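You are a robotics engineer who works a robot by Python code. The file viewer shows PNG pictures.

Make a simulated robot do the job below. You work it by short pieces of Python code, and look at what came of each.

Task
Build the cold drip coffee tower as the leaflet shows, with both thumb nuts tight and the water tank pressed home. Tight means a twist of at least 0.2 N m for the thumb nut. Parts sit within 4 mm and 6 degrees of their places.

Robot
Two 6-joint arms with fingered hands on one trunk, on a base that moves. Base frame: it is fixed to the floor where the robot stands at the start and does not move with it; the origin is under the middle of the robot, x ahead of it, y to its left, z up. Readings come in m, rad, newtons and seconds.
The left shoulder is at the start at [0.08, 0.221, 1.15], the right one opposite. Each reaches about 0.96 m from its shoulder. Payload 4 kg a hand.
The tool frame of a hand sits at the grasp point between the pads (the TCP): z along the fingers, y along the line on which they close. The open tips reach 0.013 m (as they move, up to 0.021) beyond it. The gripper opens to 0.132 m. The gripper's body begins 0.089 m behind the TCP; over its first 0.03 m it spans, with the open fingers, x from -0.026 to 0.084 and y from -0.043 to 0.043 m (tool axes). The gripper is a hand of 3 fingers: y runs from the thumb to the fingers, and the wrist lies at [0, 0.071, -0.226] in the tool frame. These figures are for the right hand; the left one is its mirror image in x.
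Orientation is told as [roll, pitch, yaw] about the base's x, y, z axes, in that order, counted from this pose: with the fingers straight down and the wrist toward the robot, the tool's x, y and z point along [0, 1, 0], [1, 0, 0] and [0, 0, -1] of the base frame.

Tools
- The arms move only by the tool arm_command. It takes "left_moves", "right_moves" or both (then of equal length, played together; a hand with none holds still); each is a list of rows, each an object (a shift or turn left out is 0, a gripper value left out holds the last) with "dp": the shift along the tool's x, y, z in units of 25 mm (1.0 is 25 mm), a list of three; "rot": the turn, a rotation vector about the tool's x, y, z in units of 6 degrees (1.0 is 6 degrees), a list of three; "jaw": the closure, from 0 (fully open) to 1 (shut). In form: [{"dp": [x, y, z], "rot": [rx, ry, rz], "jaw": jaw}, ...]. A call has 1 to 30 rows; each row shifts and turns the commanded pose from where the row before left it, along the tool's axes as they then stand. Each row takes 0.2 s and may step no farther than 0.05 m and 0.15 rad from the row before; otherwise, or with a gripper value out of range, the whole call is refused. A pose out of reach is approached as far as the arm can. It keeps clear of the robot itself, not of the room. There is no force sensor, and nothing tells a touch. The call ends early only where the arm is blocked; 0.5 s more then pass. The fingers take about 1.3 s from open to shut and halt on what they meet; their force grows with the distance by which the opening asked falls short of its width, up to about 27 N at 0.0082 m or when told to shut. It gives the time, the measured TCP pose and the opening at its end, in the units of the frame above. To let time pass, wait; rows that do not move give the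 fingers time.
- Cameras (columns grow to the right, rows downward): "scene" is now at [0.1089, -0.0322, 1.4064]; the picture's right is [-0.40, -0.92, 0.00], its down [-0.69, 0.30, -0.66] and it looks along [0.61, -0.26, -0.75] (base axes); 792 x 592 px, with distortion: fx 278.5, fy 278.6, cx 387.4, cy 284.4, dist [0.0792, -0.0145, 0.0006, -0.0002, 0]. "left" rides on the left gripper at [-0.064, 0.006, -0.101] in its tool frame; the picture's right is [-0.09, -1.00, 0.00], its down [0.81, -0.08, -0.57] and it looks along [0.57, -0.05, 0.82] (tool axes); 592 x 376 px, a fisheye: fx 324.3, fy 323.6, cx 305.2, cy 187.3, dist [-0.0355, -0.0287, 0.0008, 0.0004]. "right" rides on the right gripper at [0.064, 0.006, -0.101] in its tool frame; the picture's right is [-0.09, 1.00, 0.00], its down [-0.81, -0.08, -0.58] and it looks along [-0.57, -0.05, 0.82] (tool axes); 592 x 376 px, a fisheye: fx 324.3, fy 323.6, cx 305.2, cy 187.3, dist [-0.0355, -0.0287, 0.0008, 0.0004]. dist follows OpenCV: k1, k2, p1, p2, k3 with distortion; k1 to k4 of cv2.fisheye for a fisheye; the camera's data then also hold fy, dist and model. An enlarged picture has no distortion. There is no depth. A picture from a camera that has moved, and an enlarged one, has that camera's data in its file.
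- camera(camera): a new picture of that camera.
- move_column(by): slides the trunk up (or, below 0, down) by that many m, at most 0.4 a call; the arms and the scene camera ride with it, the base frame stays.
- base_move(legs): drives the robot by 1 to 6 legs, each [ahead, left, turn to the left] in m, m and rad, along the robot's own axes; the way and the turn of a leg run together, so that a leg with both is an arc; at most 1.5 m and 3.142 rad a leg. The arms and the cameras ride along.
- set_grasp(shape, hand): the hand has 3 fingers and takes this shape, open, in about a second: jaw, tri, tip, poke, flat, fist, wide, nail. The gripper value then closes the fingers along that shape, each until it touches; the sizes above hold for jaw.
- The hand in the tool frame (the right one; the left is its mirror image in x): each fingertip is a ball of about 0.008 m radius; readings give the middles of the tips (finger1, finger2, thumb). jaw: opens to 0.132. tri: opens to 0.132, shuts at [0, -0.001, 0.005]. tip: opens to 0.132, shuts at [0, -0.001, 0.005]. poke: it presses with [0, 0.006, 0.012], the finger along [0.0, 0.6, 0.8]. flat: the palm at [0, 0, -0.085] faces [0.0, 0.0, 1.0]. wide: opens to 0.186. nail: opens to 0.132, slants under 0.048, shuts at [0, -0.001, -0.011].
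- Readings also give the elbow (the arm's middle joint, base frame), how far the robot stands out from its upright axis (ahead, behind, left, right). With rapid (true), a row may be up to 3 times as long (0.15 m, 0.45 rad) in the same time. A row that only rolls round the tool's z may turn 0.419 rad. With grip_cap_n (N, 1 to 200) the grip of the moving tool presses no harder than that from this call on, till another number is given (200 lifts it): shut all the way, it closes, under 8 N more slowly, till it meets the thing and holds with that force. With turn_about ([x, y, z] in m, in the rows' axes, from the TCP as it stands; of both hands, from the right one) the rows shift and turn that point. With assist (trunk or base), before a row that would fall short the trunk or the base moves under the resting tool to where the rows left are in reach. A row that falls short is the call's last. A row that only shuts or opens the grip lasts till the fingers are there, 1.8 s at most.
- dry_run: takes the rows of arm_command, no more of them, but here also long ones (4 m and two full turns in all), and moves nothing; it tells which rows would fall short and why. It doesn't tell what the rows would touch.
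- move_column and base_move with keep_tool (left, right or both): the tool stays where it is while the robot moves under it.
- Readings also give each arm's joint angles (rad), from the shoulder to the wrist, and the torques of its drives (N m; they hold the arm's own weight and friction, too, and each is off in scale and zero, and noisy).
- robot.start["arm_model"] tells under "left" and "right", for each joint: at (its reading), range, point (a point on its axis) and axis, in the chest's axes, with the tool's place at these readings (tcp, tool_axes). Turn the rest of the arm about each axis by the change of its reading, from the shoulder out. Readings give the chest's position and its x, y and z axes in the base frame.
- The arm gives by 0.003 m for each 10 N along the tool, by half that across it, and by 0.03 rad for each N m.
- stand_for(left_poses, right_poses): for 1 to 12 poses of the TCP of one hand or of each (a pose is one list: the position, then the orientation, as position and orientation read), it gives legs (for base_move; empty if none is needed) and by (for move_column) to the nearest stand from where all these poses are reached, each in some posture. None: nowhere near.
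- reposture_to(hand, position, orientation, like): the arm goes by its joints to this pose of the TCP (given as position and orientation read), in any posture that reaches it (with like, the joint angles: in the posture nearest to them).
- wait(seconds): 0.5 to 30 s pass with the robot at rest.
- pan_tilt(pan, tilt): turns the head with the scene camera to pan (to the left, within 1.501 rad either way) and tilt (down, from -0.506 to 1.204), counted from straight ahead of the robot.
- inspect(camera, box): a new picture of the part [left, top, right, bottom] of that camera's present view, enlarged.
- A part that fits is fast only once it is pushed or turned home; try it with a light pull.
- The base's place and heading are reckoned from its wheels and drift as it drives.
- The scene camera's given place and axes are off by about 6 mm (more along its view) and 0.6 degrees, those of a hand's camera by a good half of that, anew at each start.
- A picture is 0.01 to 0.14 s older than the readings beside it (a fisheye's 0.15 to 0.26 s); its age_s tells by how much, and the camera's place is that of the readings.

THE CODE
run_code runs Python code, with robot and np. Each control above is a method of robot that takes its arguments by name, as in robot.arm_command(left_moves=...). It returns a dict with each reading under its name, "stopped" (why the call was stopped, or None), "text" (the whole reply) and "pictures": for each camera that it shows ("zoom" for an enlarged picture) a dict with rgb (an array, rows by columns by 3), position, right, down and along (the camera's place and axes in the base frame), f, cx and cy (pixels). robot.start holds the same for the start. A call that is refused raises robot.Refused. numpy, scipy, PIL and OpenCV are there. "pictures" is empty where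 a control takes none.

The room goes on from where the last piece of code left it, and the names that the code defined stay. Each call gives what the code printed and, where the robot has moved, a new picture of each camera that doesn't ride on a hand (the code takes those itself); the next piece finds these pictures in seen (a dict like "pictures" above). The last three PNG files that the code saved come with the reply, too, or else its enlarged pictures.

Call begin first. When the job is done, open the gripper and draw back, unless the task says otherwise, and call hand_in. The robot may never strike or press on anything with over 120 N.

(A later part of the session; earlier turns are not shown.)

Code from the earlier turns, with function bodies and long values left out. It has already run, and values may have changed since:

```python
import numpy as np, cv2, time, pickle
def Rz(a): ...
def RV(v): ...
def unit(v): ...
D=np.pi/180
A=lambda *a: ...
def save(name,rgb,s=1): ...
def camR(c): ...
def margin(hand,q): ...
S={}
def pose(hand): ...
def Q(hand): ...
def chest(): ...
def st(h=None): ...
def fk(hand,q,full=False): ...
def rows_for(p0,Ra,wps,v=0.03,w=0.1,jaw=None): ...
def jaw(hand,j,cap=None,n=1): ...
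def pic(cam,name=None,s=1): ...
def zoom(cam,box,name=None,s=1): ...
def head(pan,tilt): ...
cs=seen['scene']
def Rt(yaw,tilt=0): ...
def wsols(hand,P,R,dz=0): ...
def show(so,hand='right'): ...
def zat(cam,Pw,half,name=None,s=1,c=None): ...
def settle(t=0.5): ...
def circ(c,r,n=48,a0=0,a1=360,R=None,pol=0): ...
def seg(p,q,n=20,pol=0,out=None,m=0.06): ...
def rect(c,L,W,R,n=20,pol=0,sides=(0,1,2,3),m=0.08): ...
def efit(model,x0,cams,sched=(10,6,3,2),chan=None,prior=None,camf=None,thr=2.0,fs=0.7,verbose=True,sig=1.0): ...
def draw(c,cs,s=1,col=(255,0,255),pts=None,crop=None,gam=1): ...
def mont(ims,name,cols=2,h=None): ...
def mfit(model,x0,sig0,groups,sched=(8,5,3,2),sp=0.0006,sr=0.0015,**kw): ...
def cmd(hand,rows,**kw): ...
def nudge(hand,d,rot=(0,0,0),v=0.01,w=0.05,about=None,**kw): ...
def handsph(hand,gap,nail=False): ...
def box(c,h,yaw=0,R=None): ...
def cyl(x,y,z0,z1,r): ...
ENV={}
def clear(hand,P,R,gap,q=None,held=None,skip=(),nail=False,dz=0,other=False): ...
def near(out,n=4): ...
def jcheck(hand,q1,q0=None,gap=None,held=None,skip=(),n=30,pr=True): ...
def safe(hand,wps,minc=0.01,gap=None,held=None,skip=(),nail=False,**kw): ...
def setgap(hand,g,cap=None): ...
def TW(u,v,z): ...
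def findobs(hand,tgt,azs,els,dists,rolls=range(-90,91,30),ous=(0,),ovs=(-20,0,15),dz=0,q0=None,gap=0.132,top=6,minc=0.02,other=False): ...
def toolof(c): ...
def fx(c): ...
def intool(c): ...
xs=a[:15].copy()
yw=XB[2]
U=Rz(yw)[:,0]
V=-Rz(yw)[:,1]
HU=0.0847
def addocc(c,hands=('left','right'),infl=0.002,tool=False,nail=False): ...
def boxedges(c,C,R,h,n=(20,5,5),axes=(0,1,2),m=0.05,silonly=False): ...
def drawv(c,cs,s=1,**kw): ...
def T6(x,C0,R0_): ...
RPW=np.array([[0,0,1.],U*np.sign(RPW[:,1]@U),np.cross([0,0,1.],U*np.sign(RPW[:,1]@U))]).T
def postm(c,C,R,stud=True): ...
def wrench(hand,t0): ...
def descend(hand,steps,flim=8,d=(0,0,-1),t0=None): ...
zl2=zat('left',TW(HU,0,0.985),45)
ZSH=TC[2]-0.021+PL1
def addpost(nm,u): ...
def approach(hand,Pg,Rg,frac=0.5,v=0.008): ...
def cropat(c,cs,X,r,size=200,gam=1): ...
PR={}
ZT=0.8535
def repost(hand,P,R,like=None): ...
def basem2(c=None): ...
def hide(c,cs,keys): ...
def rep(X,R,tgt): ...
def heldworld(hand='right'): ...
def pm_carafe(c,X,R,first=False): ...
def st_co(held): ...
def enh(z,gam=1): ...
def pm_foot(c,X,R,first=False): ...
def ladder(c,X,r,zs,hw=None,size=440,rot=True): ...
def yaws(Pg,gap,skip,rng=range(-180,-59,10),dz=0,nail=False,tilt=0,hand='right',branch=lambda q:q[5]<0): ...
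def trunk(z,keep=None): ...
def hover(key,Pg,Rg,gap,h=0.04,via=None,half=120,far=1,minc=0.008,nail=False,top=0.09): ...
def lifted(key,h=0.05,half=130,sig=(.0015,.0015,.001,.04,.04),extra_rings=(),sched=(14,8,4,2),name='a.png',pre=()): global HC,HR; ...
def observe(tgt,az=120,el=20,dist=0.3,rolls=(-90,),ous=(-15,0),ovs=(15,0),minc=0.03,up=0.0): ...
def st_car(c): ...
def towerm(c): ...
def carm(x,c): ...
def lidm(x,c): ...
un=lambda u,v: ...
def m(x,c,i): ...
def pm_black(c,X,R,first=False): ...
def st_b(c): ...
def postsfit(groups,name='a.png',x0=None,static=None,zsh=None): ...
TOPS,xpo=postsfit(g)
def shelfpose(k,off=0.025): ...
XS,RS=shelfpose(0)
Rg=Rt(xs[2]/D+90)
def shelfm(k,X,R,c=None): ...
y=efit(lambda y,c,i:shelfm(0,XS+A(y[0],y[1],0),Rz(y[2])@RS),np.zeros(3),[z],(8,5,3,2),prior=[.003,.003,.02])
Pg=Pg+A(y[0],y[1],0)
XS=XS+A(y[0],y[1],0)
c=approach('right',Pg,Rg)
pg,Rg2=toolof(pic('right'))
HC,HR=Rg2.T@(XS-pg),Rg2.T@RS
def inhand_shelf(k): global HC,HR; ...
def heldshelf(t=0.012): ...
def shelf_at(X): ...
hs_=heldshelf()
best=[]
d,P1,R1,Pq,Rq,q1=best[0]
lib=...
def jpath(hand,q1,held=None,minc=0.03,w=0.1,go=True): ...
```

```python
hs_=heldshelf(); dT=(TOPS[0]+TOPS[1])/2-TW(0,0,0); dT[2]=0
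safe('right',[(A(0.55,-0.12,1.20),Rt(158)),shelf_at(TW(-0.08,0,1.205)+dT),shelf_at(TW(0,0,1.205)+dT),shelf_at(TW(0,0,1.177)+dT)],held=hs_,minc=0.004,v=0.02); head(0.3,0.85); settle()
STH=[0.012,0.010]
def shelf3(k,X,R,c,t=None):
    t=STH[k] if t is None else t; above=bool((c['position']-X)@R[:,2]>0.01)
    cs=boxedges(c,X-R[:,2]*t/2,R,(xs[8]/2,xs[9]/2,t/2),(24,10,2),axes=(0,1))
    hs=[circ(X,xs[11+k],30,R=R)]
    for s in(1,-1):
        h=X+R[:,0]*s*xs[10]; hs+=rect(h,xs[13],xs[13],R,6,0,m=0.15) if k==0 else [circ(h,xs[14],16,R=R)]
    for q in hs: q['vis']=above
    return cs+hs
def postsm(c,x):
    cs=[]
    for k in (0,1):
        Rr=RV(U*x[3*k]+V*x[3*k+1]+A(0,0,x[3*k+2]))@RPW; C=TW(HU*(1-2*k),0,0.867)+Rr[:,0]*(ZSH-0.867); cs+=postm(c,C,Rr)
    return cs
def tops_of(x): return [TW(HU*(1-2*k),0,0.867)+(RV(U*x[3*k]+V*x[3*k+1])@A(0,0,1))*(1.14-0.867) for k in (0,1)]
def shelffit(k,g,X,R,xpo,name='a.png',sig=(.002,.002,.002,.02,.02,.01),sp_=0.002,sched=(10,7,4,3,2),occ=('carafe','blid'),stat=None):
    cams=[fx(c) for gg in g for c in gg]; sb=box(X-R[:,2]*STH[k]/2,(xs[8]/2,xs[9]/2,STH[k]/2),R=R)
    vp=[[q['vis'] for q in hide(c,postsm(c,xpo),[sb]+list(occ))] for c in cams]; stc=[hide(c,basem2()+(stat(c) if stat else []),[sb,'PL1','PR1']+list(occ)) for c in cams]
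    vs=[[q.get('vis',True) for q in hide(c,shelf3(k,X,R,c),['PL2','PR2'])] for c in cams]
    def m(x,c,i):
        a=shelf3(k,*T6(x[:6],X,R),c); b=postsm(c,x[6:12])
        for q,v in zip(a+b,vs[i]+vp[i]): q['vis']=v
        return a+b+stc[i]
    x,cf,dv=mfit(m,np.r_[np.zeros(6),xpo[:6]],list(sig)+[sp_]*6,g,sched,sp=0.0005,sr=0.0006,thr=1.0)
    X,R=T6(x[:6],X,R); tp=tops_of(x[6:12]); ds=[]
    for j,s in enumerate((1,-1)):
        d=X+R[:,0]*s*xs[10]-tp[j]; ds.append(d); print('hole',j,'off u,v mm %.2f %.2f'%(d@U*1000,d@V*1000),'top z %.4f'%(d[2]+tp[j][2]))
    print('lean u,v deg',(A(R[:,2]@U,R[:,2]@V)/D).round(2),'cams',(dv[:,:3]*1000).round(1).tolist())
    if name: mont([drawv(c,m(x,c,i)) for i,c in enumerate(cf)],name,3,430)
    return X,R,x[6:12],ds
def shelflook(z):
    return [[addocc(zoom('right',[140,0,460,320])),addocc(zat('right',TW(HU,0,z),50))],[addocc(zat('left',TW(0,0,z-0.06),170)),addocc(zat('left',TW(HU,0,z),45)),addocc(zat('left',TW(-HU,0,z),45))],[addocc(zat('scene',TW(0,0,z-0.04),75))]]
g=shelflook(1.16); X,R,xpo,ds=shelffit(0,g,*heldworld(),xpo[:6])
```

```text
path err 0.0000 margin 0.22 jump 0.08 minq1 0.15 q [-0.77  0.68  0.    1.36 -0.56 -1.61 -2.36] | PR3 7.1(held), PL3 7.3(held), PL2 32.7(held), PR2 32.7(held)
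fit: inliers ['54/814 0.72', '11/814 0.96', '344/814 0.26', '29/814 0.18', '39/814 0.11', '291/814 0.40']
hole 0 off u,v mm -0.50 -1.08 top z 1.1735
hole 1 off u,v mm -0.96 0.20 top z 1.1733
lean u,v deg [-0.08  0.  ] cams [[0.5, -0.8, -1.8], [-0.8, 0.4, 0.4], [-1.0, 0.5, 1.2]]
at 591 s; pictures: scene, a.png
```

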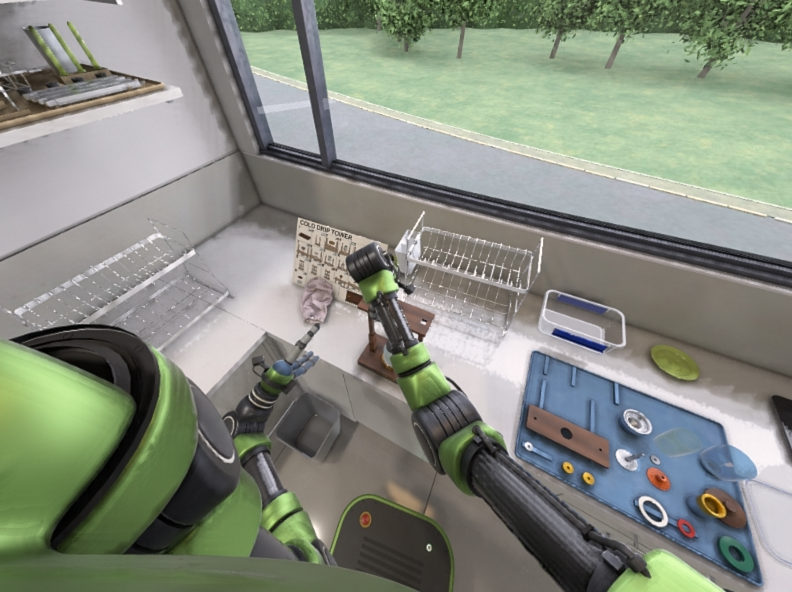

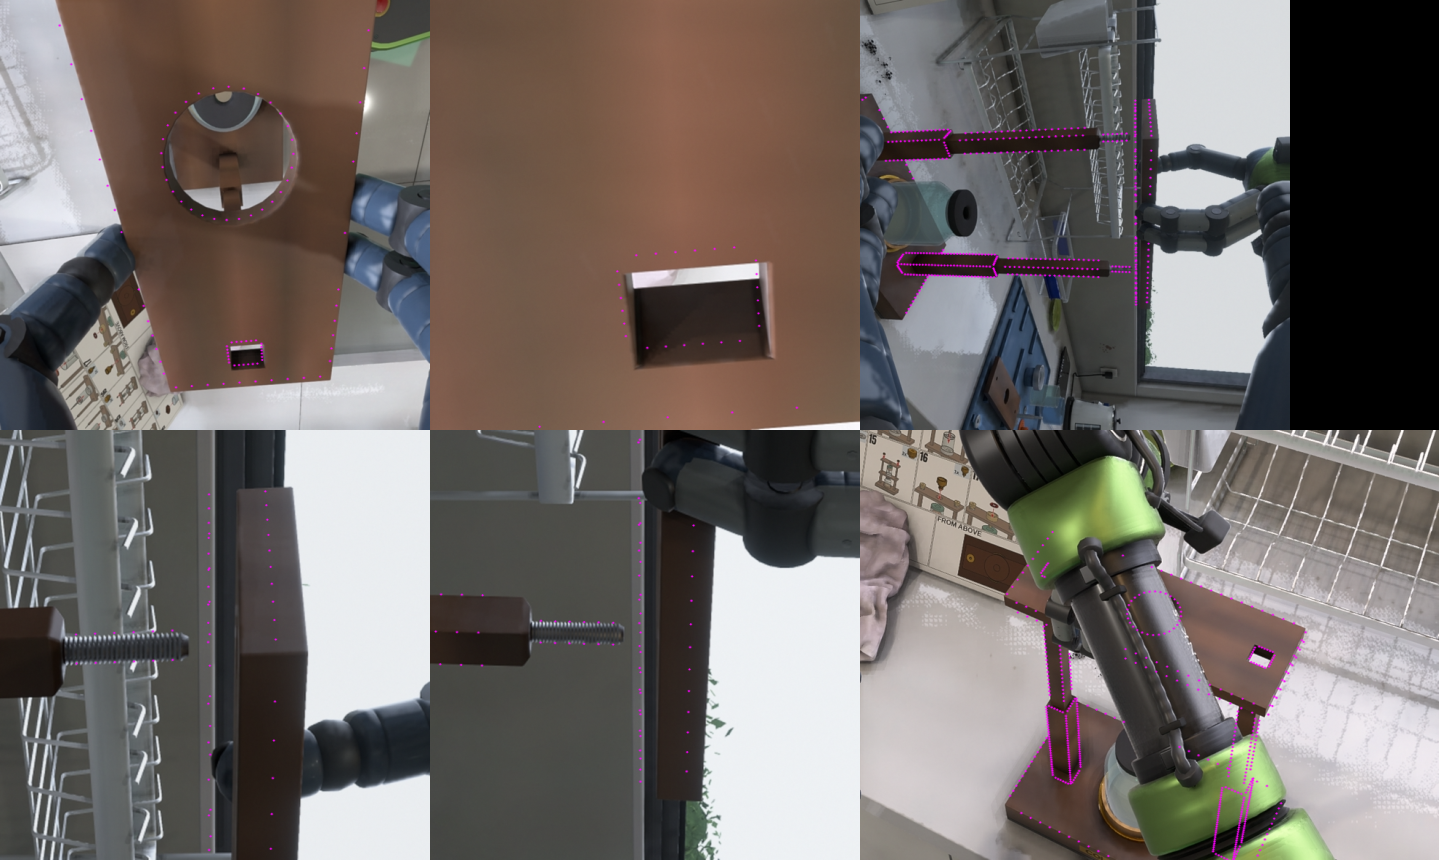

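```python
p,Rr=toolof(g[0][0]); X,R=p+Rr@HC,Rr@HR; print(X)
X,R,xpo,ds=shelffit(0,g,X,R,np.zeros(6),sig=(.0007,.0007,.0006,.003,.003,.003),sched=(5,4,3,2))
```

```text
[0.5616 0.1436 1.1749]
fit: inliers ['47/814 0.79', '15/814 0.53', '296/814 0.29', '30/814 0.37', '35/814 0.37', '285/814 0.45']
hole 0 off u,v mm -0.57 -1.26 top z 1.1747
hole 1 off u,v mm -1.02 -0.72 top z 1.1749
lean u,v deg [ 0.07 -0.2 ] cams [[0.0, -0.5, -0.7], [-0.4, 0.2, -0.1], [-0.9, 1.0, 1.5]]
at 591 s; pictures: a.png
```

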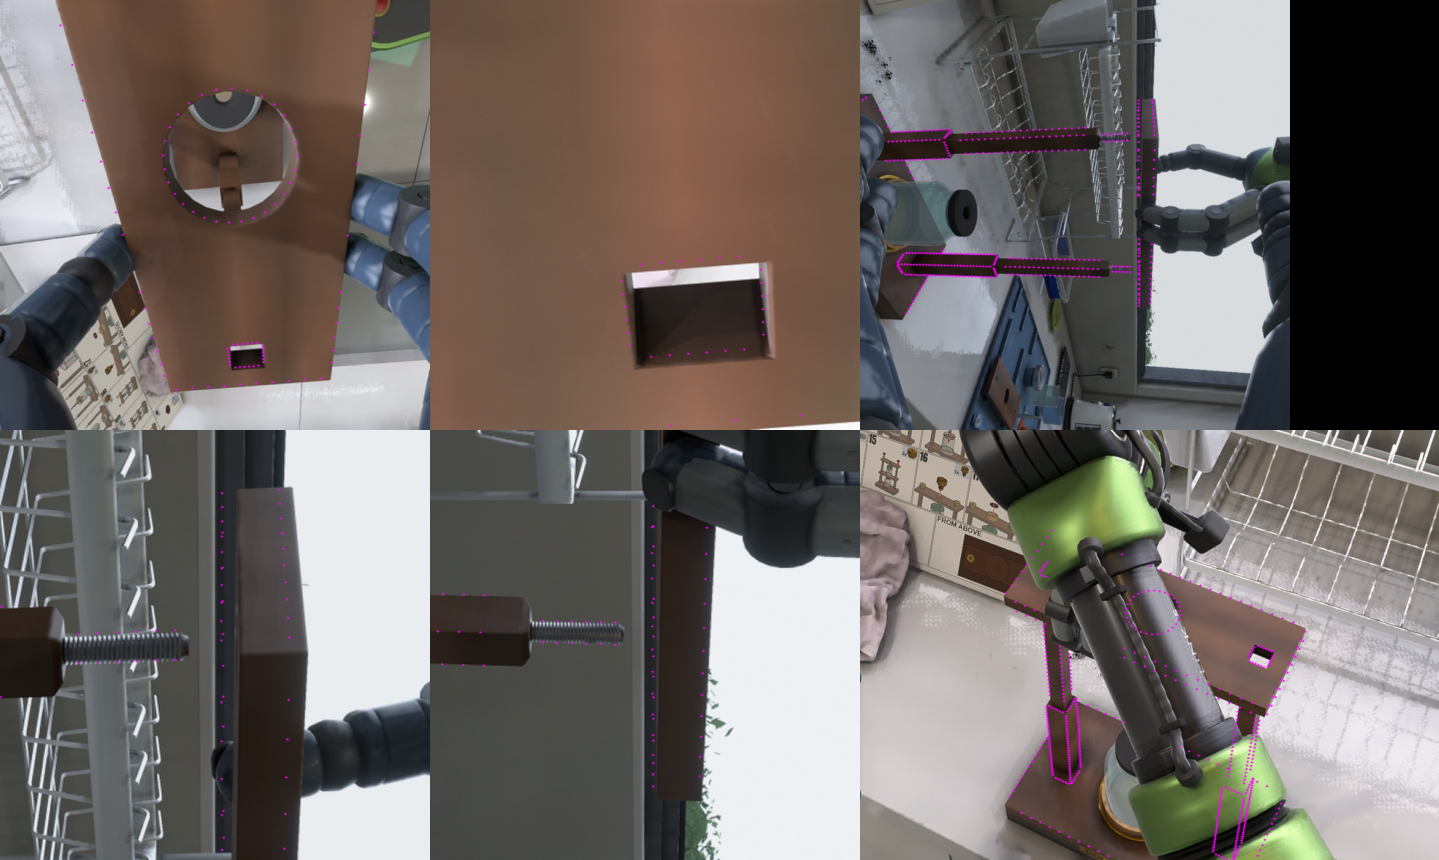

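```python
X2,R2,xpo,ds=shelffit(0,g,X+A(0,0,0.002),RV(V*-0.008)@R if (RV(V*-0.008)@R)[2,0]>R[2,0] else RV(V*0.008)@R,np.zeros(6),sig=(.0015,.0015,.001,.008,.008,.006),sched=(7,6,4,3,2))
```

```text
fit: inliers ['59/814 0.61', '15/814 0.55', '349/814 0.31', '27/814 0.87', '38/814 0.70', '288/814 0.45']
hole 0 off u,v mm -0.75 -1.27 top z 1.1766
hole 1 off u,v mm -1.42 -1.10 top z 1.1757
lean u,v deg [-0.3  -0.22] cams [[-0.2, -0.7, 0.8], [-0.3, 0.1, -0.7], [-0.8, 0.5, 1.9]]
at 591 s; pictures: a.png
```

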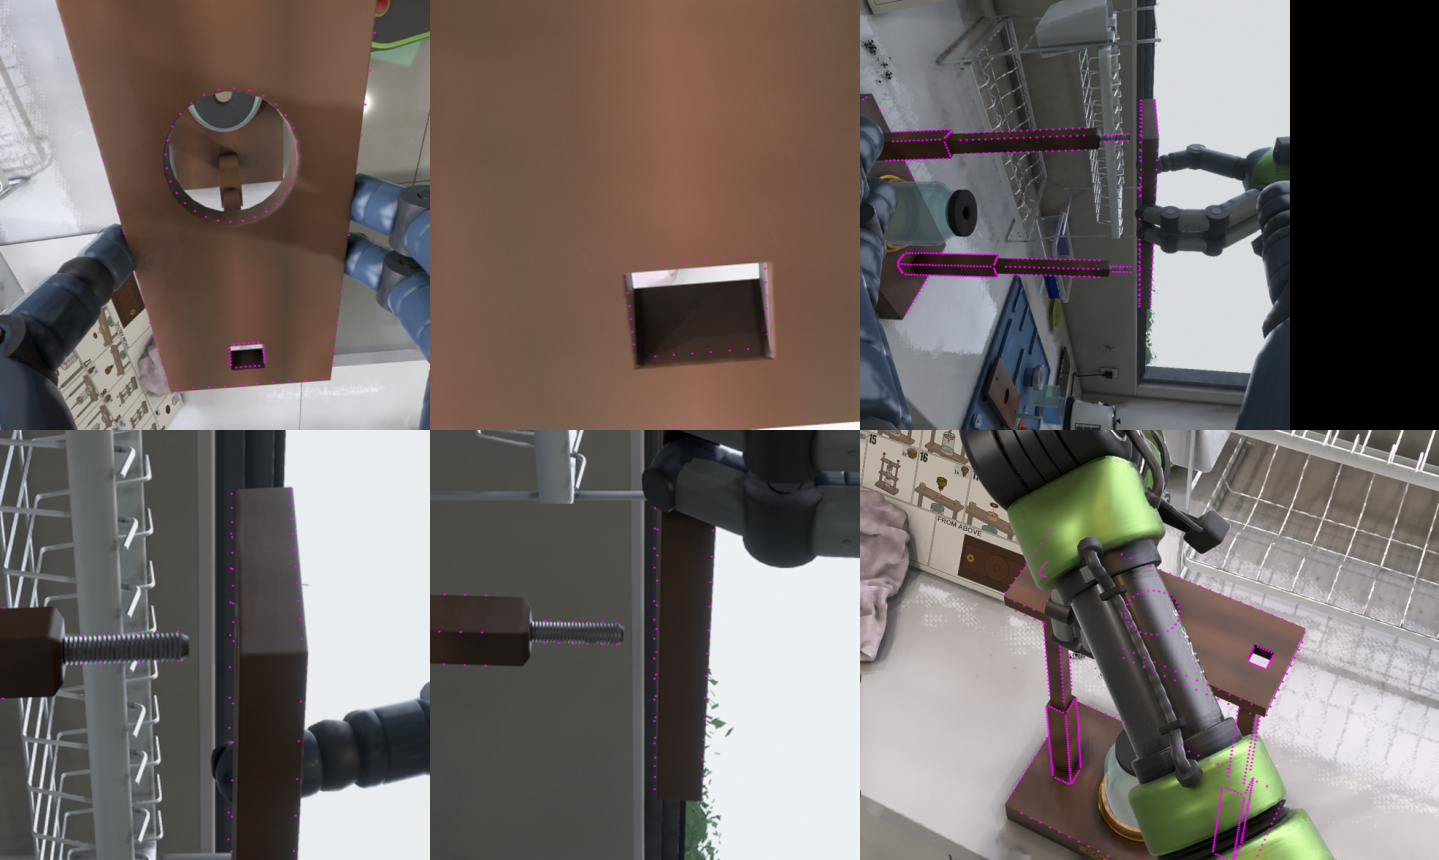

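```python
X2=X2+A(0,0,0.0006); R2=RV(np.cross([0,0,1],-U*0.005))@R2
nudge('right',U*0.001+V*0.0011,np.cross(R2[:,2],[0,0,1]),about=X2); settle()
t0_=np.array(S['right_joint torques'])
nudge('right',[0,0,-0.028],v=0.004); settle(); print(wrench('right',t0_))
inhand_shelf(0)
g=shelflook(1.145); p,Rr=toolof(g[0][0]); X,R=p+Rr@HC,Rr@HR; print(X)
X,R,xpo,ds=shelffit(0,g,X,R,np.zeros(6),sig=(.0015,.0015,.0015,.01,.01,.006),sched=(12,10,8,6,4,3,2))
```

```text
[-0.1405  0.1532  0.2199]
fit: inliers ['52/174 0.39', '43/174 0.21']
[ 0.3119 -0.1564  0.058   1.2284 -7.0999 -0.1372]
[ 0.0281  0.0007 -0.0001] 
 [[-0.9989 -0.0018  0.0464]
 [-0.0012  0.9999  0.0125]
 [-0.0464  0.0124 -0.9988]]
[0.5645 0.1429 1.1457]
fit: inliers ['67/814 0.47', '21/814 0.53', '345/814 0.29', '22/814 0.91', '23/814 0.76', '275/814 0.44']
hole 0 off u,v mm 0.22 1.26 top z 1.1455
hole 1 off u,v mm -0.48 1.71 top z 1.1456
lean u,v deg [0.05 0.32] cams [[-0.2, -0.2, -0.2], [-0.5, 0.1, -0.4], [-0.6, 0.6, 0.4]]
at 594 s; pictures: scene, a.png
```

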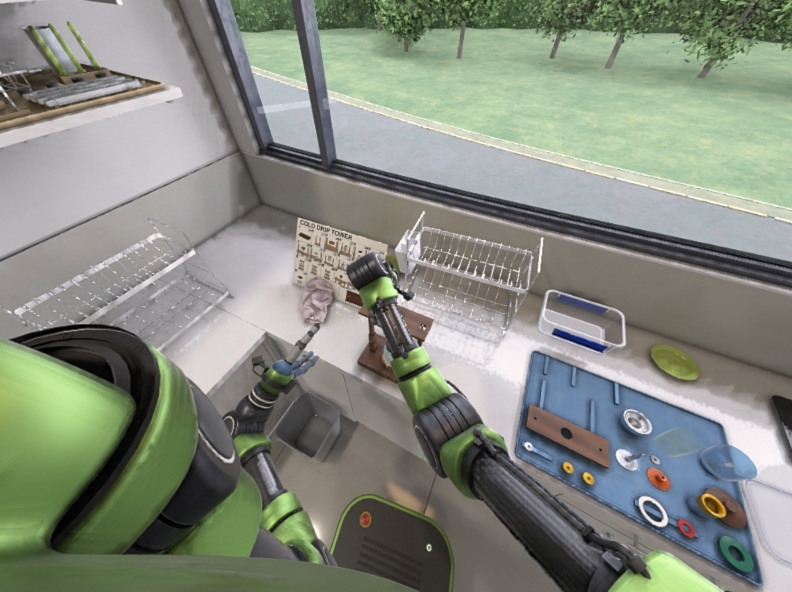

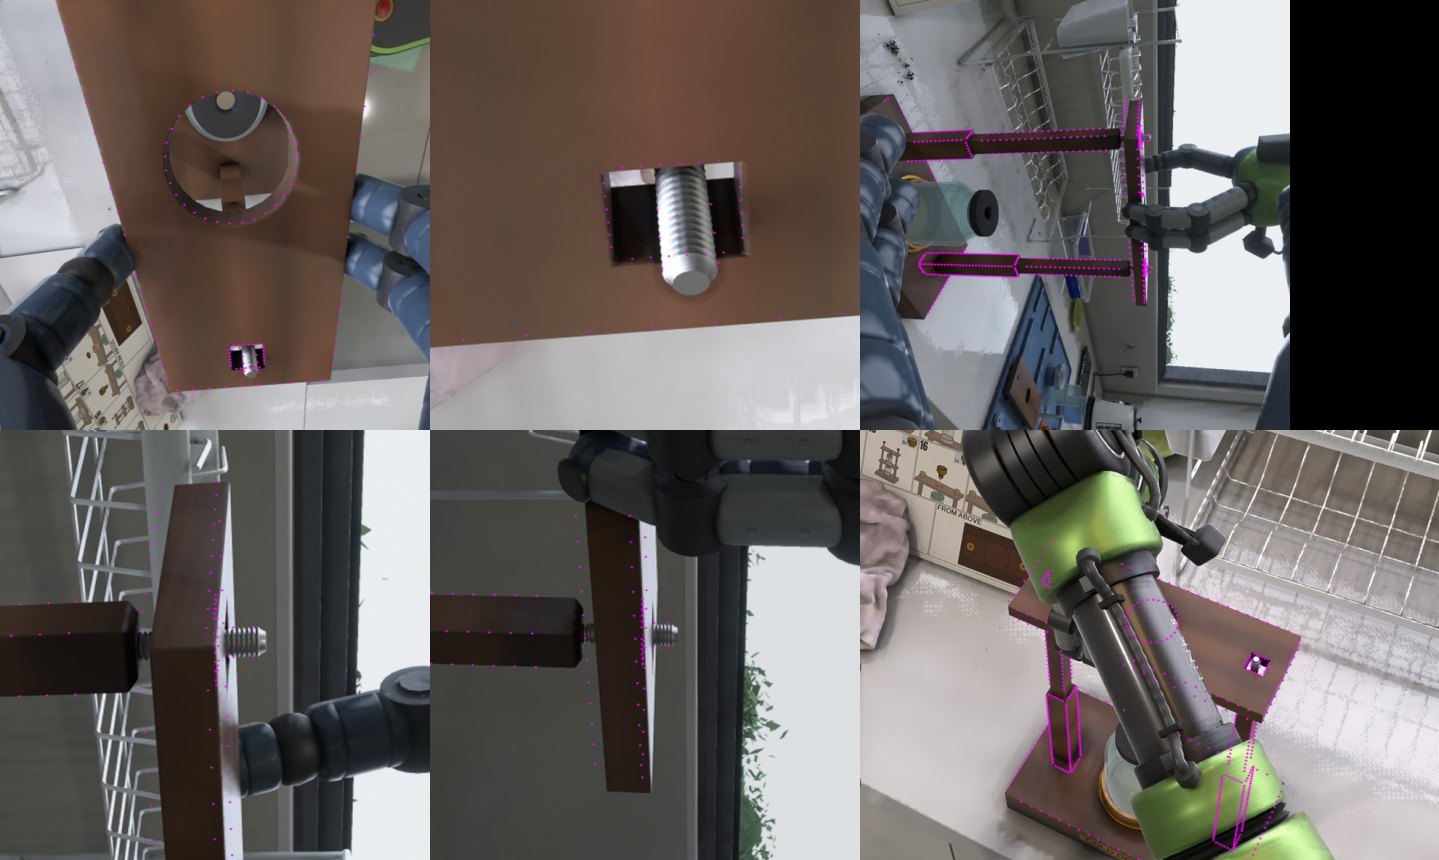

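```python
nudge('right',-V*0.0012); settle(); t0_=np.array(S['right_joint torques'])
tot,F=descend('right',[0.003,0.003,0.003,0.003,0.004,0.006],flim=4,t0=t0_)
zl=zat('left',TW(0,0,1.12),130); zr=zat('right',TW(HU,0,1.125),50)
mont([np.rot90(zl['rgb']),zr['rgb']],'a.png',2,450)
```

```text
cmd 3.0 moved [-0.1  0.2 -3.8] F [ 0.3  0.4 -0.5] gap 0.0688
cmd 6.0 moved [-0.7 -0.1 -6.7] F [0.1 0.3 0.5] gap 0.0688
cmd 9.0 moved [ -1.    0.6 -11.4] F [ 0.4  0.1 -0.3] gap 0.0688
cmd 12.0 moved [  0.4   1.2 -13.3] F [0.3 0.6 0.1] gap 0.0688
cmd 16.0 moved [  0.3   1.2 -17.3] F [ 0.7  0.  -0. ] gap 0.0688
cmd 22.0 moved [  0.3   0.5 -23.4] F [ 0.6  0.4 -0.4] gap 0.0688
at 603 s; pictures: scene, a.png
```

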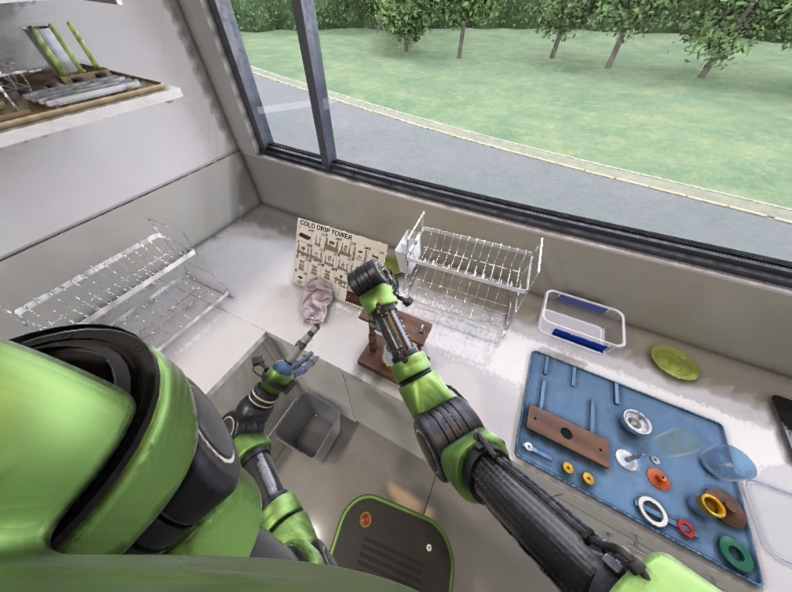

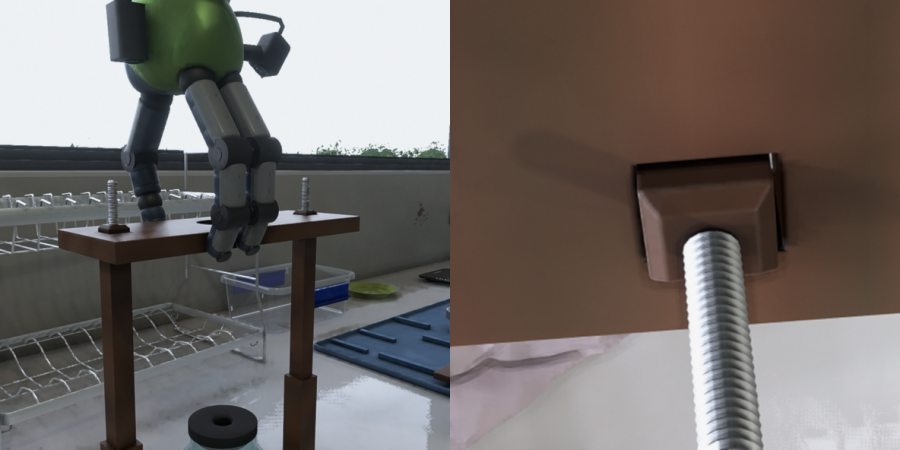

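```python
p,R=pose('right'); zl=zat('left',p+A(0,0,0.12),120); zs=zat('scene',p+A(0,0,0.1),45)
s,L=handsph('right',0.069); W=p+s[:,:3]@R.T; sel=[l in('palm','cam','wrist') for l in L]
def sphdraw(z):
    c=fx(z); cs=[]
    for w,r in zip(W[sel],s[sel,3]): cs.append(circ(w,r,24,R=camR(c)))
    return draw(c,cs,gam=0.6)
mont([np.rot90(sphdraw(zl)),sphdraw(zs)],'a.png',2,550)
```

```text
at 603 s; pictures: a.png
```

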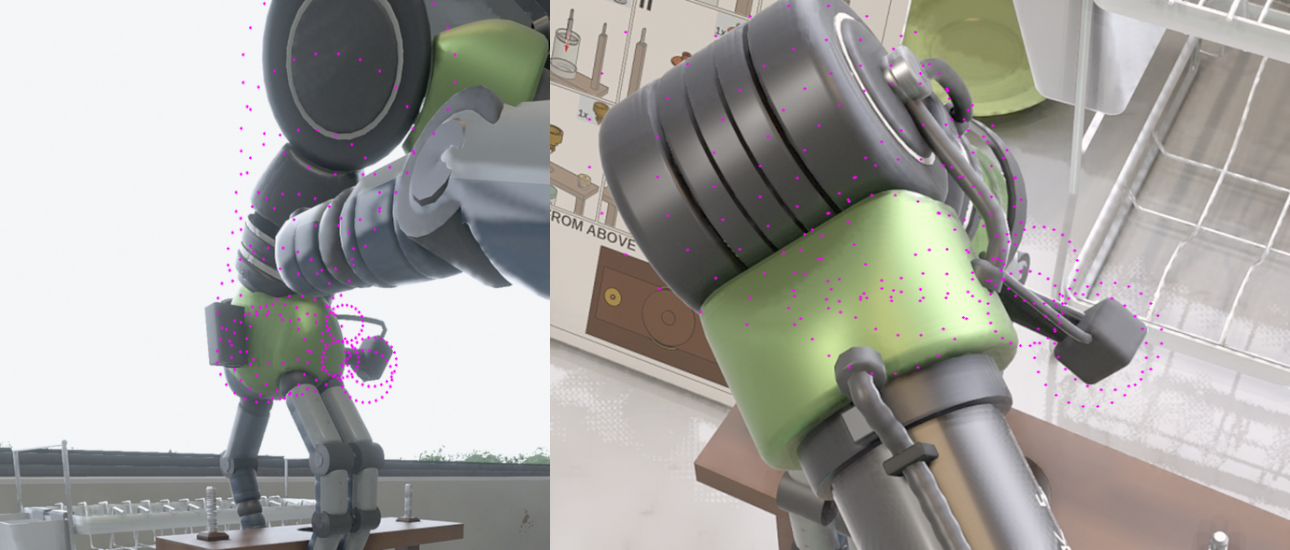

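```python
zl1=zl; p,R=pose('right')
o=findobs('left',p+A(0,0,0.11),[160,170,100,110],[0,10],[0.3,0.36],rolls=(-90,-60,-30,0),ous=(-15,0,15),ovs=(0,15),top=40,minc=0.03,other=True)[:0] if False else None
import io,contextlib
def quiet(f,*a,**k):
    with contextlib.redirect_stdout(io.StringIO()): return f(*a,**k)
for az in (170,160,110,100):
    o=quiet(findobs,'left',p+A(0,0,0.11),[az],[0,10],[0.3,0.36],rolls=(-90,-60,-30),ous=(-15,0,15),ovs=(0,15),minc=0.03,other=True)
    print(az,[(round(k[0],2),k[1],k[5]) for k in o[:2]])
    if o and o[0][0]>0.15: break
PLo=pose('left')
safe('left',[(o[0][2],o[0][3])],minc=0.02); settle()
zl2=zat('left',p+A(0,0,0.11),70); c=fx(zl2)
cs=[seg(p+R@A(x,0,-0.09),p+R@A(x,0,-0.16),15) for x in (-0.03,-0.04,-0.05,-0.06)]
save('a.png',np.rot90(draw(c,cs,gam=0.6)))
```

```text
170 []
160 [(np.float64(0.31), (160, 0, 0.3, -30, 0, 15), 'otherarm 44.2(thd0/fore), PL3 164.7(f1d0)'), (np.float64(0.26), (160, 10, 0.3, -30, -15, 15), 'otherarm 45.0(thd0/fore), PL3 172.9(f1d0)')]
path err 0.0000 margin 0.31 jump 0.08 minq1 -0.49 q [ 0.52 -0.38  0.    1.76  2.48 -1.7  -0.29] | otherarm 44.1(thd0/fore), PL2 154.6(f1d0), PL3 156.7(f1d0), PL1 193.6(f1d0)
Traceback (most recent call last):
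  File "code106", line 11, in <module>
    safe('left',[(o[0][2],o[0][3])],minc=0.02); settle()
    ~~~~^^^^^^^^^^^^^^^^^^^^^^^^^^^^^^^^^^^^^^
RuntimeError: dry run: left hand would fall short: row 2, 3, 4, 5, 6, 7, 8, 9, 10, 11, 12 (row 2: the arm would meet the robot's body; short by 0.005 m and 0.052 rad; another posture of the arm reaches the last pose; with assist the robot looks for a place from which the rows are in reach)
left fingertips at the last pose, as now bent (base frame): [[0.441, 0.343, 1.241], [0.454, 0.329, 1.226], [0.39, 0.216, 1.299]]
at 603 s; pictures: scene
```

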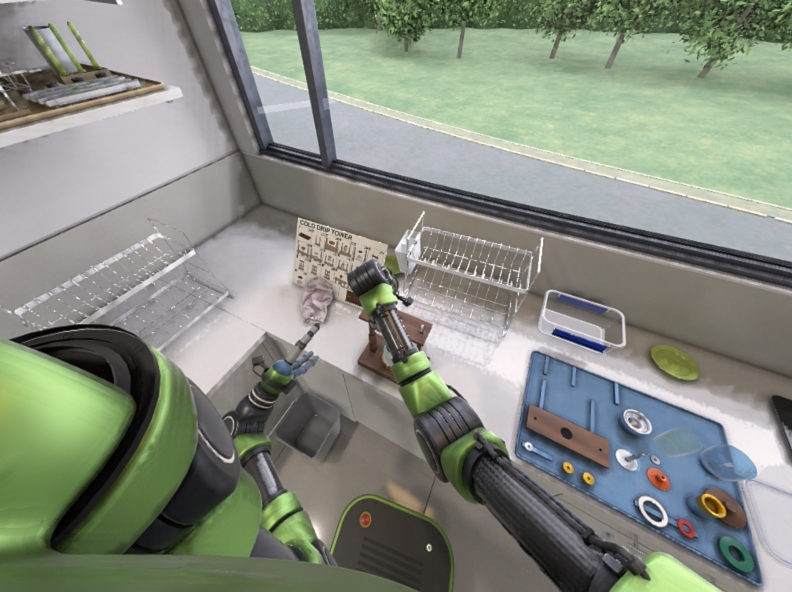

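```python
pl,Rl=pose('left'); zs=zat('scene',pl-Rl[:,2]*0.12,36); c=fx(zs); print('view dir in left tool',unit(c['position']-pl)@Rl)
cs=[seg(pl+Rl@A(x,0,-0.09),pl+Rl@A(x,0,-0.16),15,m=0) for x in (0.03,0.04,0.05,0.06)]
c1_=fx(zl1)
cs1=[seg(p+R@A(x,y,-0.105),p+R@A(x,y,-0.145),9,m=0) for x,y in ((-0.045,-0.02),(-0.045,0),(-0.03,0))]
mont([draw(c,cs,gam=0.7),np.rot90(cropat(c1_,cs1,p+R@A(-0.02,0,-0.12),0.06,592,0.6))],'a.png',2,550)
```

```text
view dir in left tool [ 0.3124 -0.866  -0.3905]
at 603 s; pictures: a.png
```

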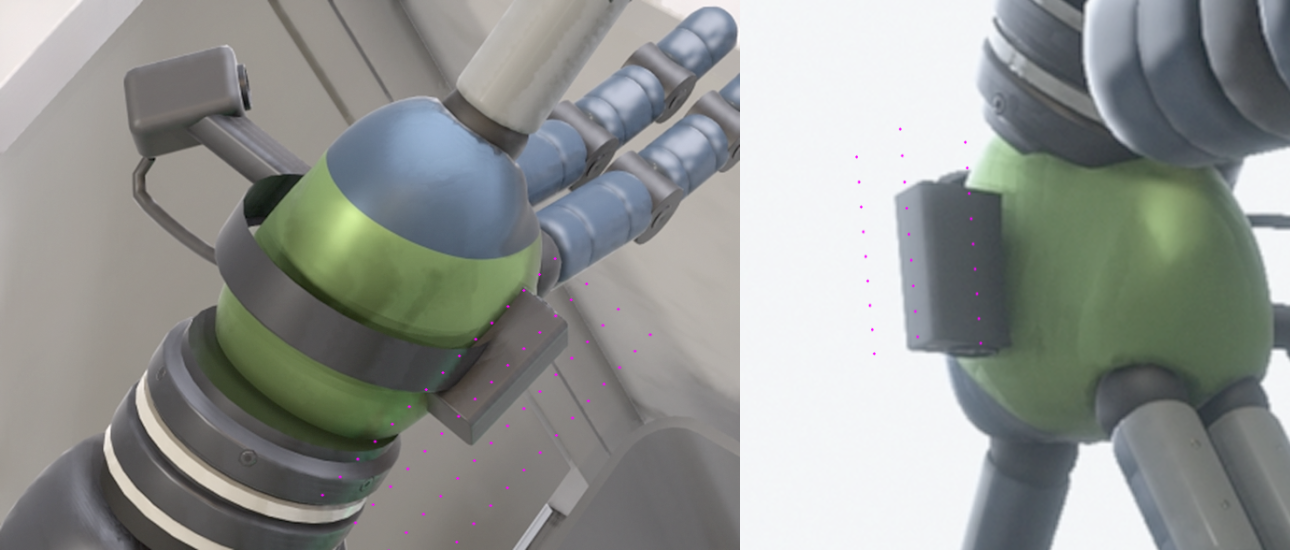

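```python
_hs0=handsph if '_hs0' not in globals() else _hs0
def handsph(hand,gap,nail=False):
    s,L=_hs0(hand,gap,nail); m=-1 if hand=='right' else 1
    return np.vstack([s,[(m*0.040,0,z,0.007) for z in (-0.108,-0.119,-0.13)]]),L+['block']*3
X,R=heldworld(); rv=np.cross([0,0,1],-U)*2*D
nudge('right',[0,0,-0.004],rv,about=X,w=0.015); settle(); print(wrench('right',t0_))
for k in range(5):
    nudge('right',[0,0,-0.018],v=0.004); settle(); F=wrench('right',t0_); print(S['right_position'],F.round(1),near(clear('right',*pose('right'),0.069,Q('right')),3))
    if np.linalg.norm(F)>4: break
zl=zat('left',TW(0,0,1.07),150); zs=zat('scene',TW(0,0,1.05),60)
mont([np.rot90(zl['rgb']),zs['rgb']],'a.png',2,480)
```

```text
[ 0.7141  0.3557 -0.1097]
[0.56711, 0.17116, 1.1023] [0.7 0.1 0.1] PL2 44.3(f2d0), PL3 47.7(block), PR3 48.7(cam)
[0.56891, 0.17056, 1.0845] [ 0.6  0.4 -0.3] PL3 30.7(block), PR3 36.2(cam), PL2 43.3(f2d0)
[0.56691, 0.17316, 1.0658] [0.1 0.2 1. ] PL3 12.6(block), PR3 29.6(cam), PL2 36.1(block)
[0.56821, 0.17236, 1.0483] [ 1.1  0.6 -0.2] PL3 3.7(block), PL2 19.1(block), PR3 22.7(cam)
[0.56981, 0.17186, 1.0313] [0.7 0.6 0.3] PL2 3.6(block), PL3 4.2(block), PR2 21.1(cam)
at 614 s; pictures: scene, a.png
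```

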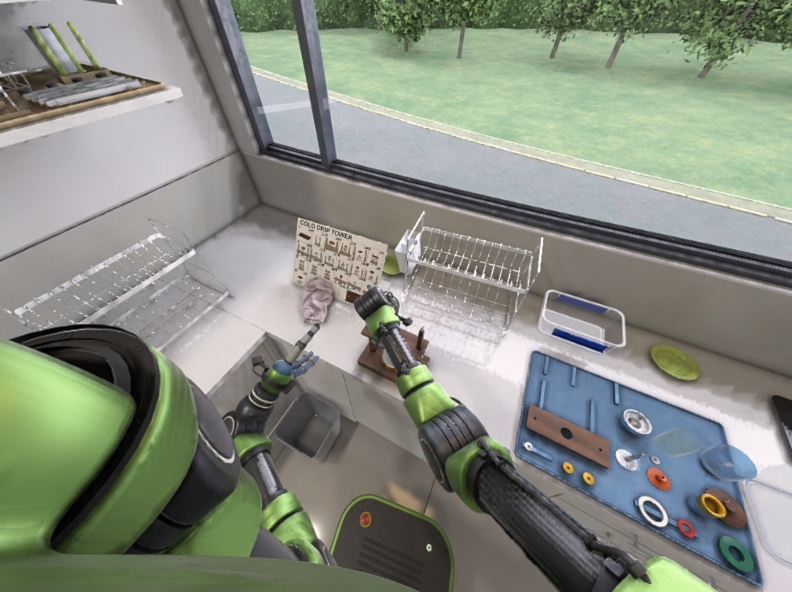

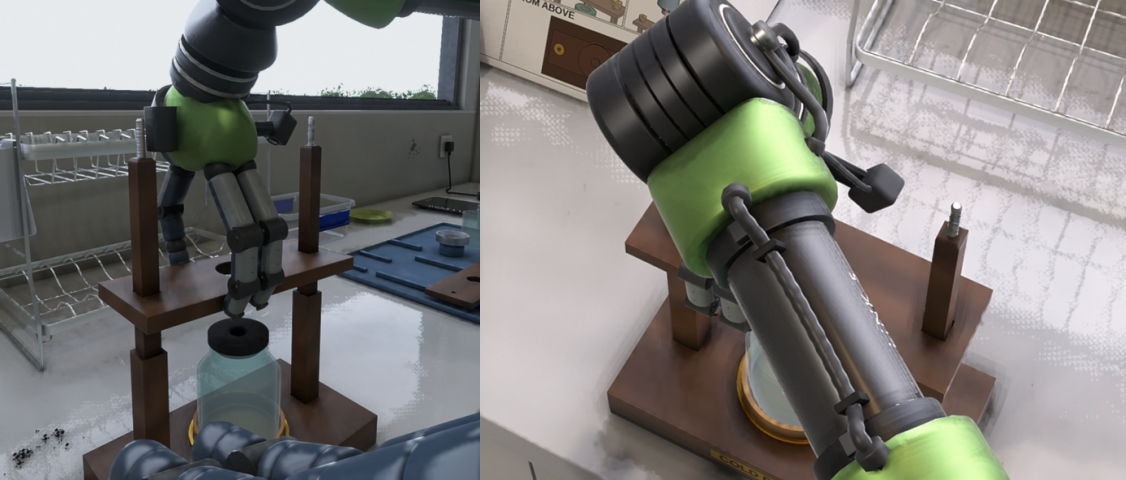

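```python
X,R=heldworld(); nudge('right',[0,0,-0.002],np.cross([0,0,1],-U)*1*D,about=X,w=0.015); settle()
tot,F=descend('right',[0.006,0.006,0.006,0.004,0.002,0.002,0.002,0.002,0.002,0.002],flim=4.5,t0=t0_); print(S['right_position'])
zl=zat('left',TW(0,0,1.05),150); zl2=zat('left',TW(0,0,0.995),90)
mont([np.rot90(zl['rgb']),np.rot90(zl2['rgb'])],'a.png',2,480)
```

```text
cmd 6.0 moved [ 0.6 -0.8 -5. ] F [0.3 0.4 0.8] gap 0.0688
cmd 12.0 moved [  0.3  -0.7 -10.8] F [0.7 0.5 0.1] gap 0.0688
cmd 18.0 moved [ -0.2  -0.5 -16.3] F [ 0.9  0.6 -0.2] gap 0.0688
cmd 22.0 moved [  1.9  -0.1 -20.7] F [0.7 0.4 0.4] gap 0.0688
cmd 24.0 moved [  0.7   0.3 -25.6] F [0.8 0.6 0. ] gap 0.0688
cmd 26.0 moved [ -0.8  -0.3 -25.3] F [0.2 0.6 1.3] gap 0.0688
cmd 28.0 moved [  0.    0.  -27.8] F [0.4 0.2 0.2] gap 0.0687
cmd 30.0 moved [ -0.8  -0.5 -29.5] F [0.4 0.2 1.7] gap 0.0687
cmd 32.0 moved [  0.   -0.4 -30.2] F [0.1 0.2 4.3] gap 0.0687
cmd 34.0 moved [  0.5  -0.3 -30.4] F [-0.8 -0.4  7.2] gap 0.0687
[0.56901, 0.17216, 0.9983]
at 627 s; pictures: scene, a.png
```

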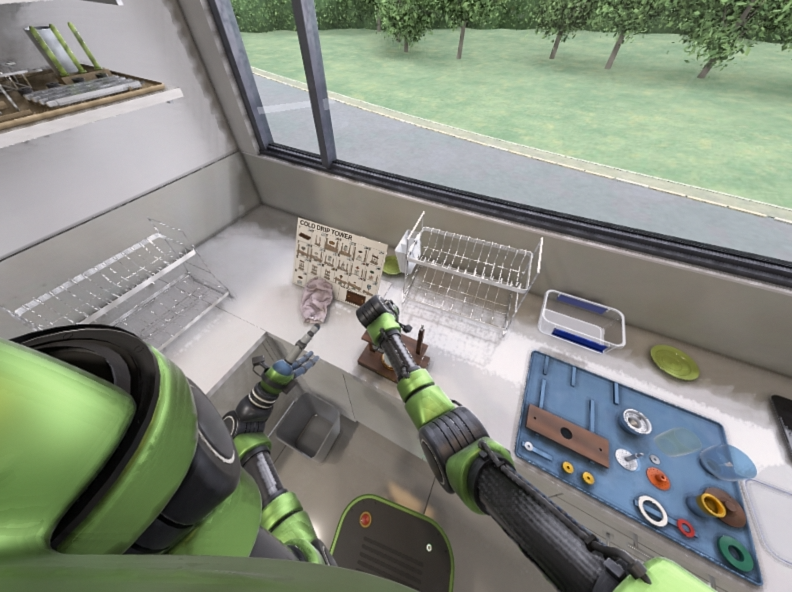

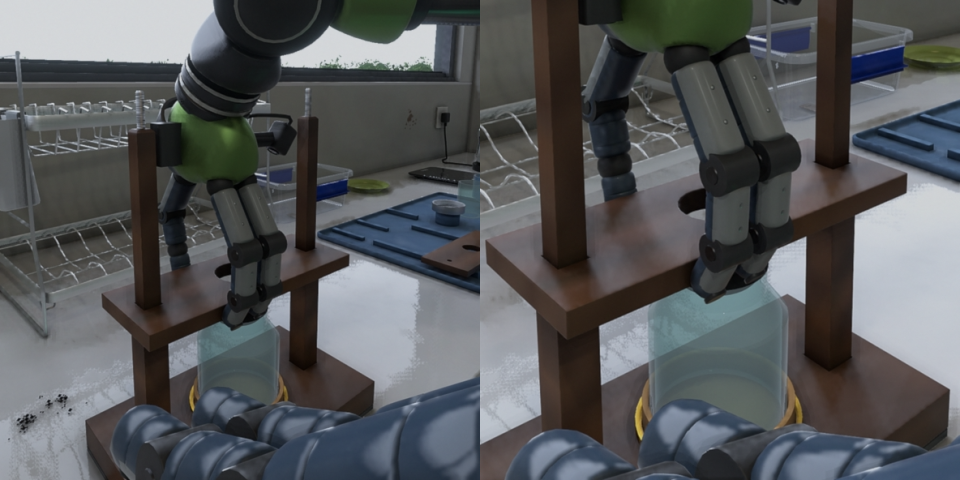

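```python
nudge('right',[0,0,0.003]); setgap('right',0.076); setgap('right',0.088)
nudge('right',-U*0.009+A(0,0,0.003),v=0.004); nudge('right',[0,0,0.04],v=0.008)
ENV['midS']=box(TW(0,0,ZSH+0.006),(0.105,0.038,0.006),yw)
p,R=pose('right'); safe('right',[(p+A(0,0,0.16),R),(TW(-0.01,-0.02,1.22),Rt(175))],minc=0.005,v=0.015); settle()
g=[[addocc(zat('right',TW(0,0,1.0),170))],[addocc(zat('left',TW(0,0,1.02),170))]]
X,R,xpo,ds=shelffit(0,g,TW(0,0,ZSH+0.012),Rz(yw),np.zeros(6),sig=(.0015,.0015,.0015,.01,.01,.01),sched=(8,6,4,3,2)); XMID,RMID=X.copy(),R.copy(); rep(X,R,TW(0,0,ZSH+0.012))
```

```text
path err 0.0000 margin 0.29 jump 0.07 minq1 0.56 q [-0.75  0.6   0.    1.65 -0.5  -1.72 -2.52] | PR3 15.1(cam), PL3 20.3(block), PR2 26.5(cam), PL2 37.2(block)
fit: inliers ['270/814 0.29', '391/814 0.25']
hole 0 off u,v mm 0.35 -0.61 top z 1.0017
hole 1 off u,v mm 0.32 -0.14 top z 1.0013
lean u,v deg [-0.13  0.13] cams [[-0.2, -0.3, -0.1], [-0.8, 0.2, -0.5]]
off u,v,z mm [ 0.15 -0.34 -0.01] lean toward u,v deg [-0.13  0.13]
at 637 s; pictures: scene, a.png
```

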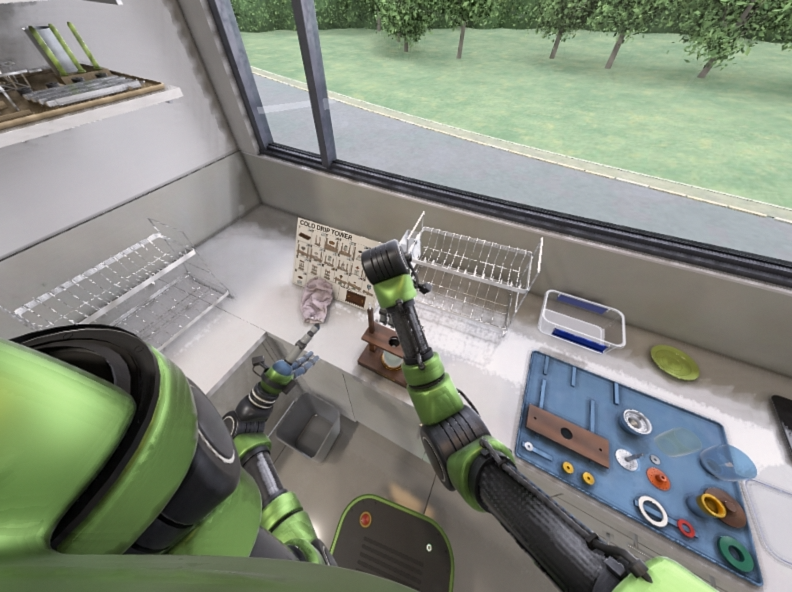

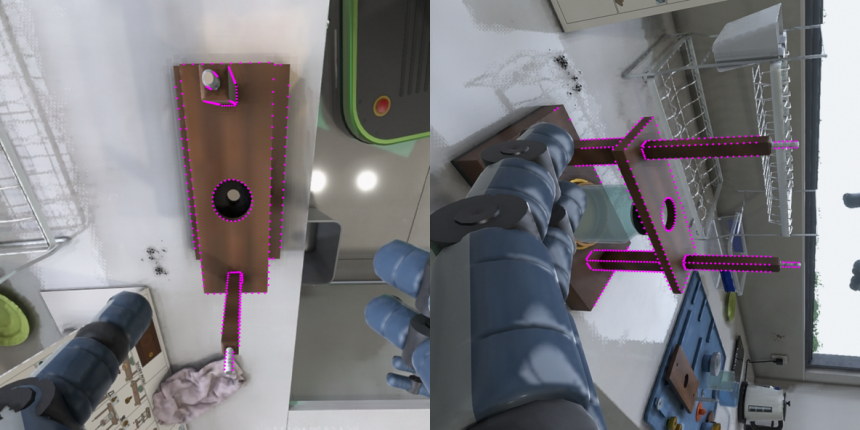

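```python
ENV['funnel']=cyl(*PR['funnel'][:2],ZT,0.8986,0.0326)
Pg=A(*PR['funnel'][:2],0.8915+0.005); yaws(Pg,0.072,['funnel'],rng=range(70,140,10),dz=-0.07)
safe('right',[(TW(-0.16,-0.02,1.22),Rt(172)),(A(0.58,-0.3,1.12),Rt(150)),(A(0.58,-0.52,1.05),Rt(120))],minc=0.02)
trunk(1.48,'left'); head(-0.4,0.9)
Rg=Rt(112); Pg=hover('funnel',Pg,Rg,0.073,h=0.045,half=130,top=0.075)
```

```text
70 m0.50 q1 0.79 q6 -1.5 tube 0.8(thm), filter 55.0(cam), top 74.5(f1d0)
80 m0.65 q1 0.71 q6 -1.7 tube 1.0(thm), filter 53.8(cam), top 67.4(f1d0)
90 m0.75 q1 0.65 q6 -1.9 tube 4.8(thm), filter 55.1(cam), top 61.1(f1d0)
100 m0.83 q1 0.61 q6 -2.1 tube 11.4(thm), top 56.1(f1d0), filter 58.9(cam)
110 m0.69 q1 0.57 q6 -2.3 tube 19.8(thm), top 52.9(f1d0), filter 57.9(f1p0)
120 m0.47 q1 0.55 q6 -2.5 tube 29.1(thm), filter 48.6(f1p0), top 51.9(f1d)
130 m0.22 q1 0.53 q6 -2.8 tube 38.6(thm), filter 40.6(f1p0), top 53.2(f1d)
path err 0.0000 margin 0.18 jump 0.06 minq1 0.23 q [ 0.48  0.39  0.    1.46 -0.37 -1.26 -2.56] | PR3 57.4(thd0), PR2 80.2(thd0), PL3 118.3(thd0), PL2 127.9(thd0)
path err 0.0000 margin 0.46 jump 0.08 minq1 0.42 q [ 0.57  0.55  0.    1.09 -0.44 -1.08 -2.42] | tube 27.9(thd), funnel 31.8(thd0), filter 60.5(f1d), tray 75.0(f1d0)
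funnel [ 0.5948 -0.5931  0.8986  0.0326] [ 1.3  0.8  0.  -0. ]
at 649 s; pictures: scene, a.png
```

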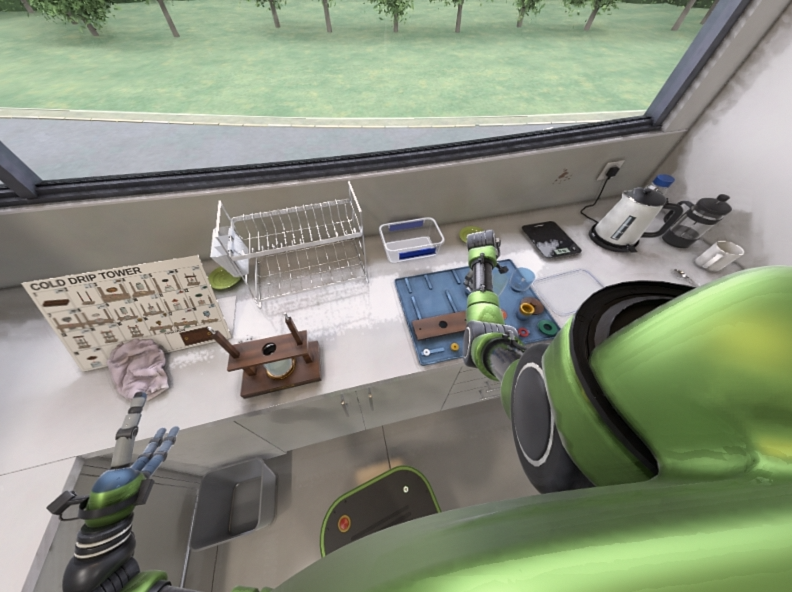

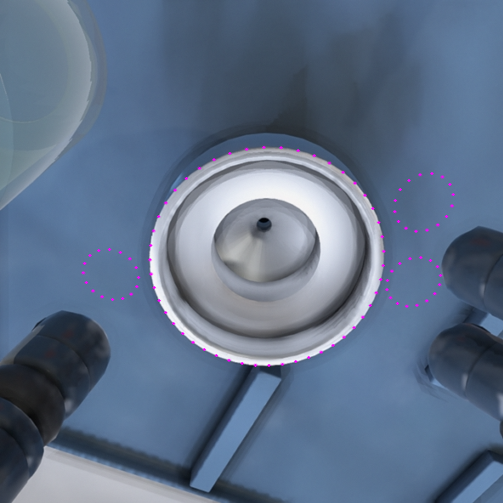

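```python
Pg[2]=0.8928+0.005
c=approach('right',Pg,Rg)
jaw('right',1,cap=5); jaw('right',1,cap=18); settle(); print(S['right_finger_gap'],S['right_fingertips'])
t0_=np.array(S['right_joint torques'])
lifted('funnel',h=0.075,half=160); print(wrench('right',t0_))
ENV['fstand']=cyl(*PR['funnel'][:2],ZT,0.885,0.03)
X,R=heldworld(); z=zat('left',X-A(0,0,0.02),22); save('b.png',np.rot90(cropat(fx(z),[],X-A(0,0,0.02),0.05,450,0.8)))
```

```text
left to go [ 0.3  0.6 -1.2] [-0.3   0.13  0.08]
0.0574 [[0.0123, 0.0369, 0.006], [-0.0121, 0.0367, 0.0049], [-0.0009, -0.0366, 0.0033]]
gap 0.0574 [[0.0123, 0.0369, 0.006], [-0.0121, 0.0367, 0.0049], [-0.0009, -0.0366, 0.0033]]
fit: inliers ['46/60 0.14']
in hand [-0.      0.0018  0.0001] lean deg [ 0.6 -0.5]
[-0.2948  0.0784  0.2091]
at 658 s; pictures: scene, a.png, b.png
```

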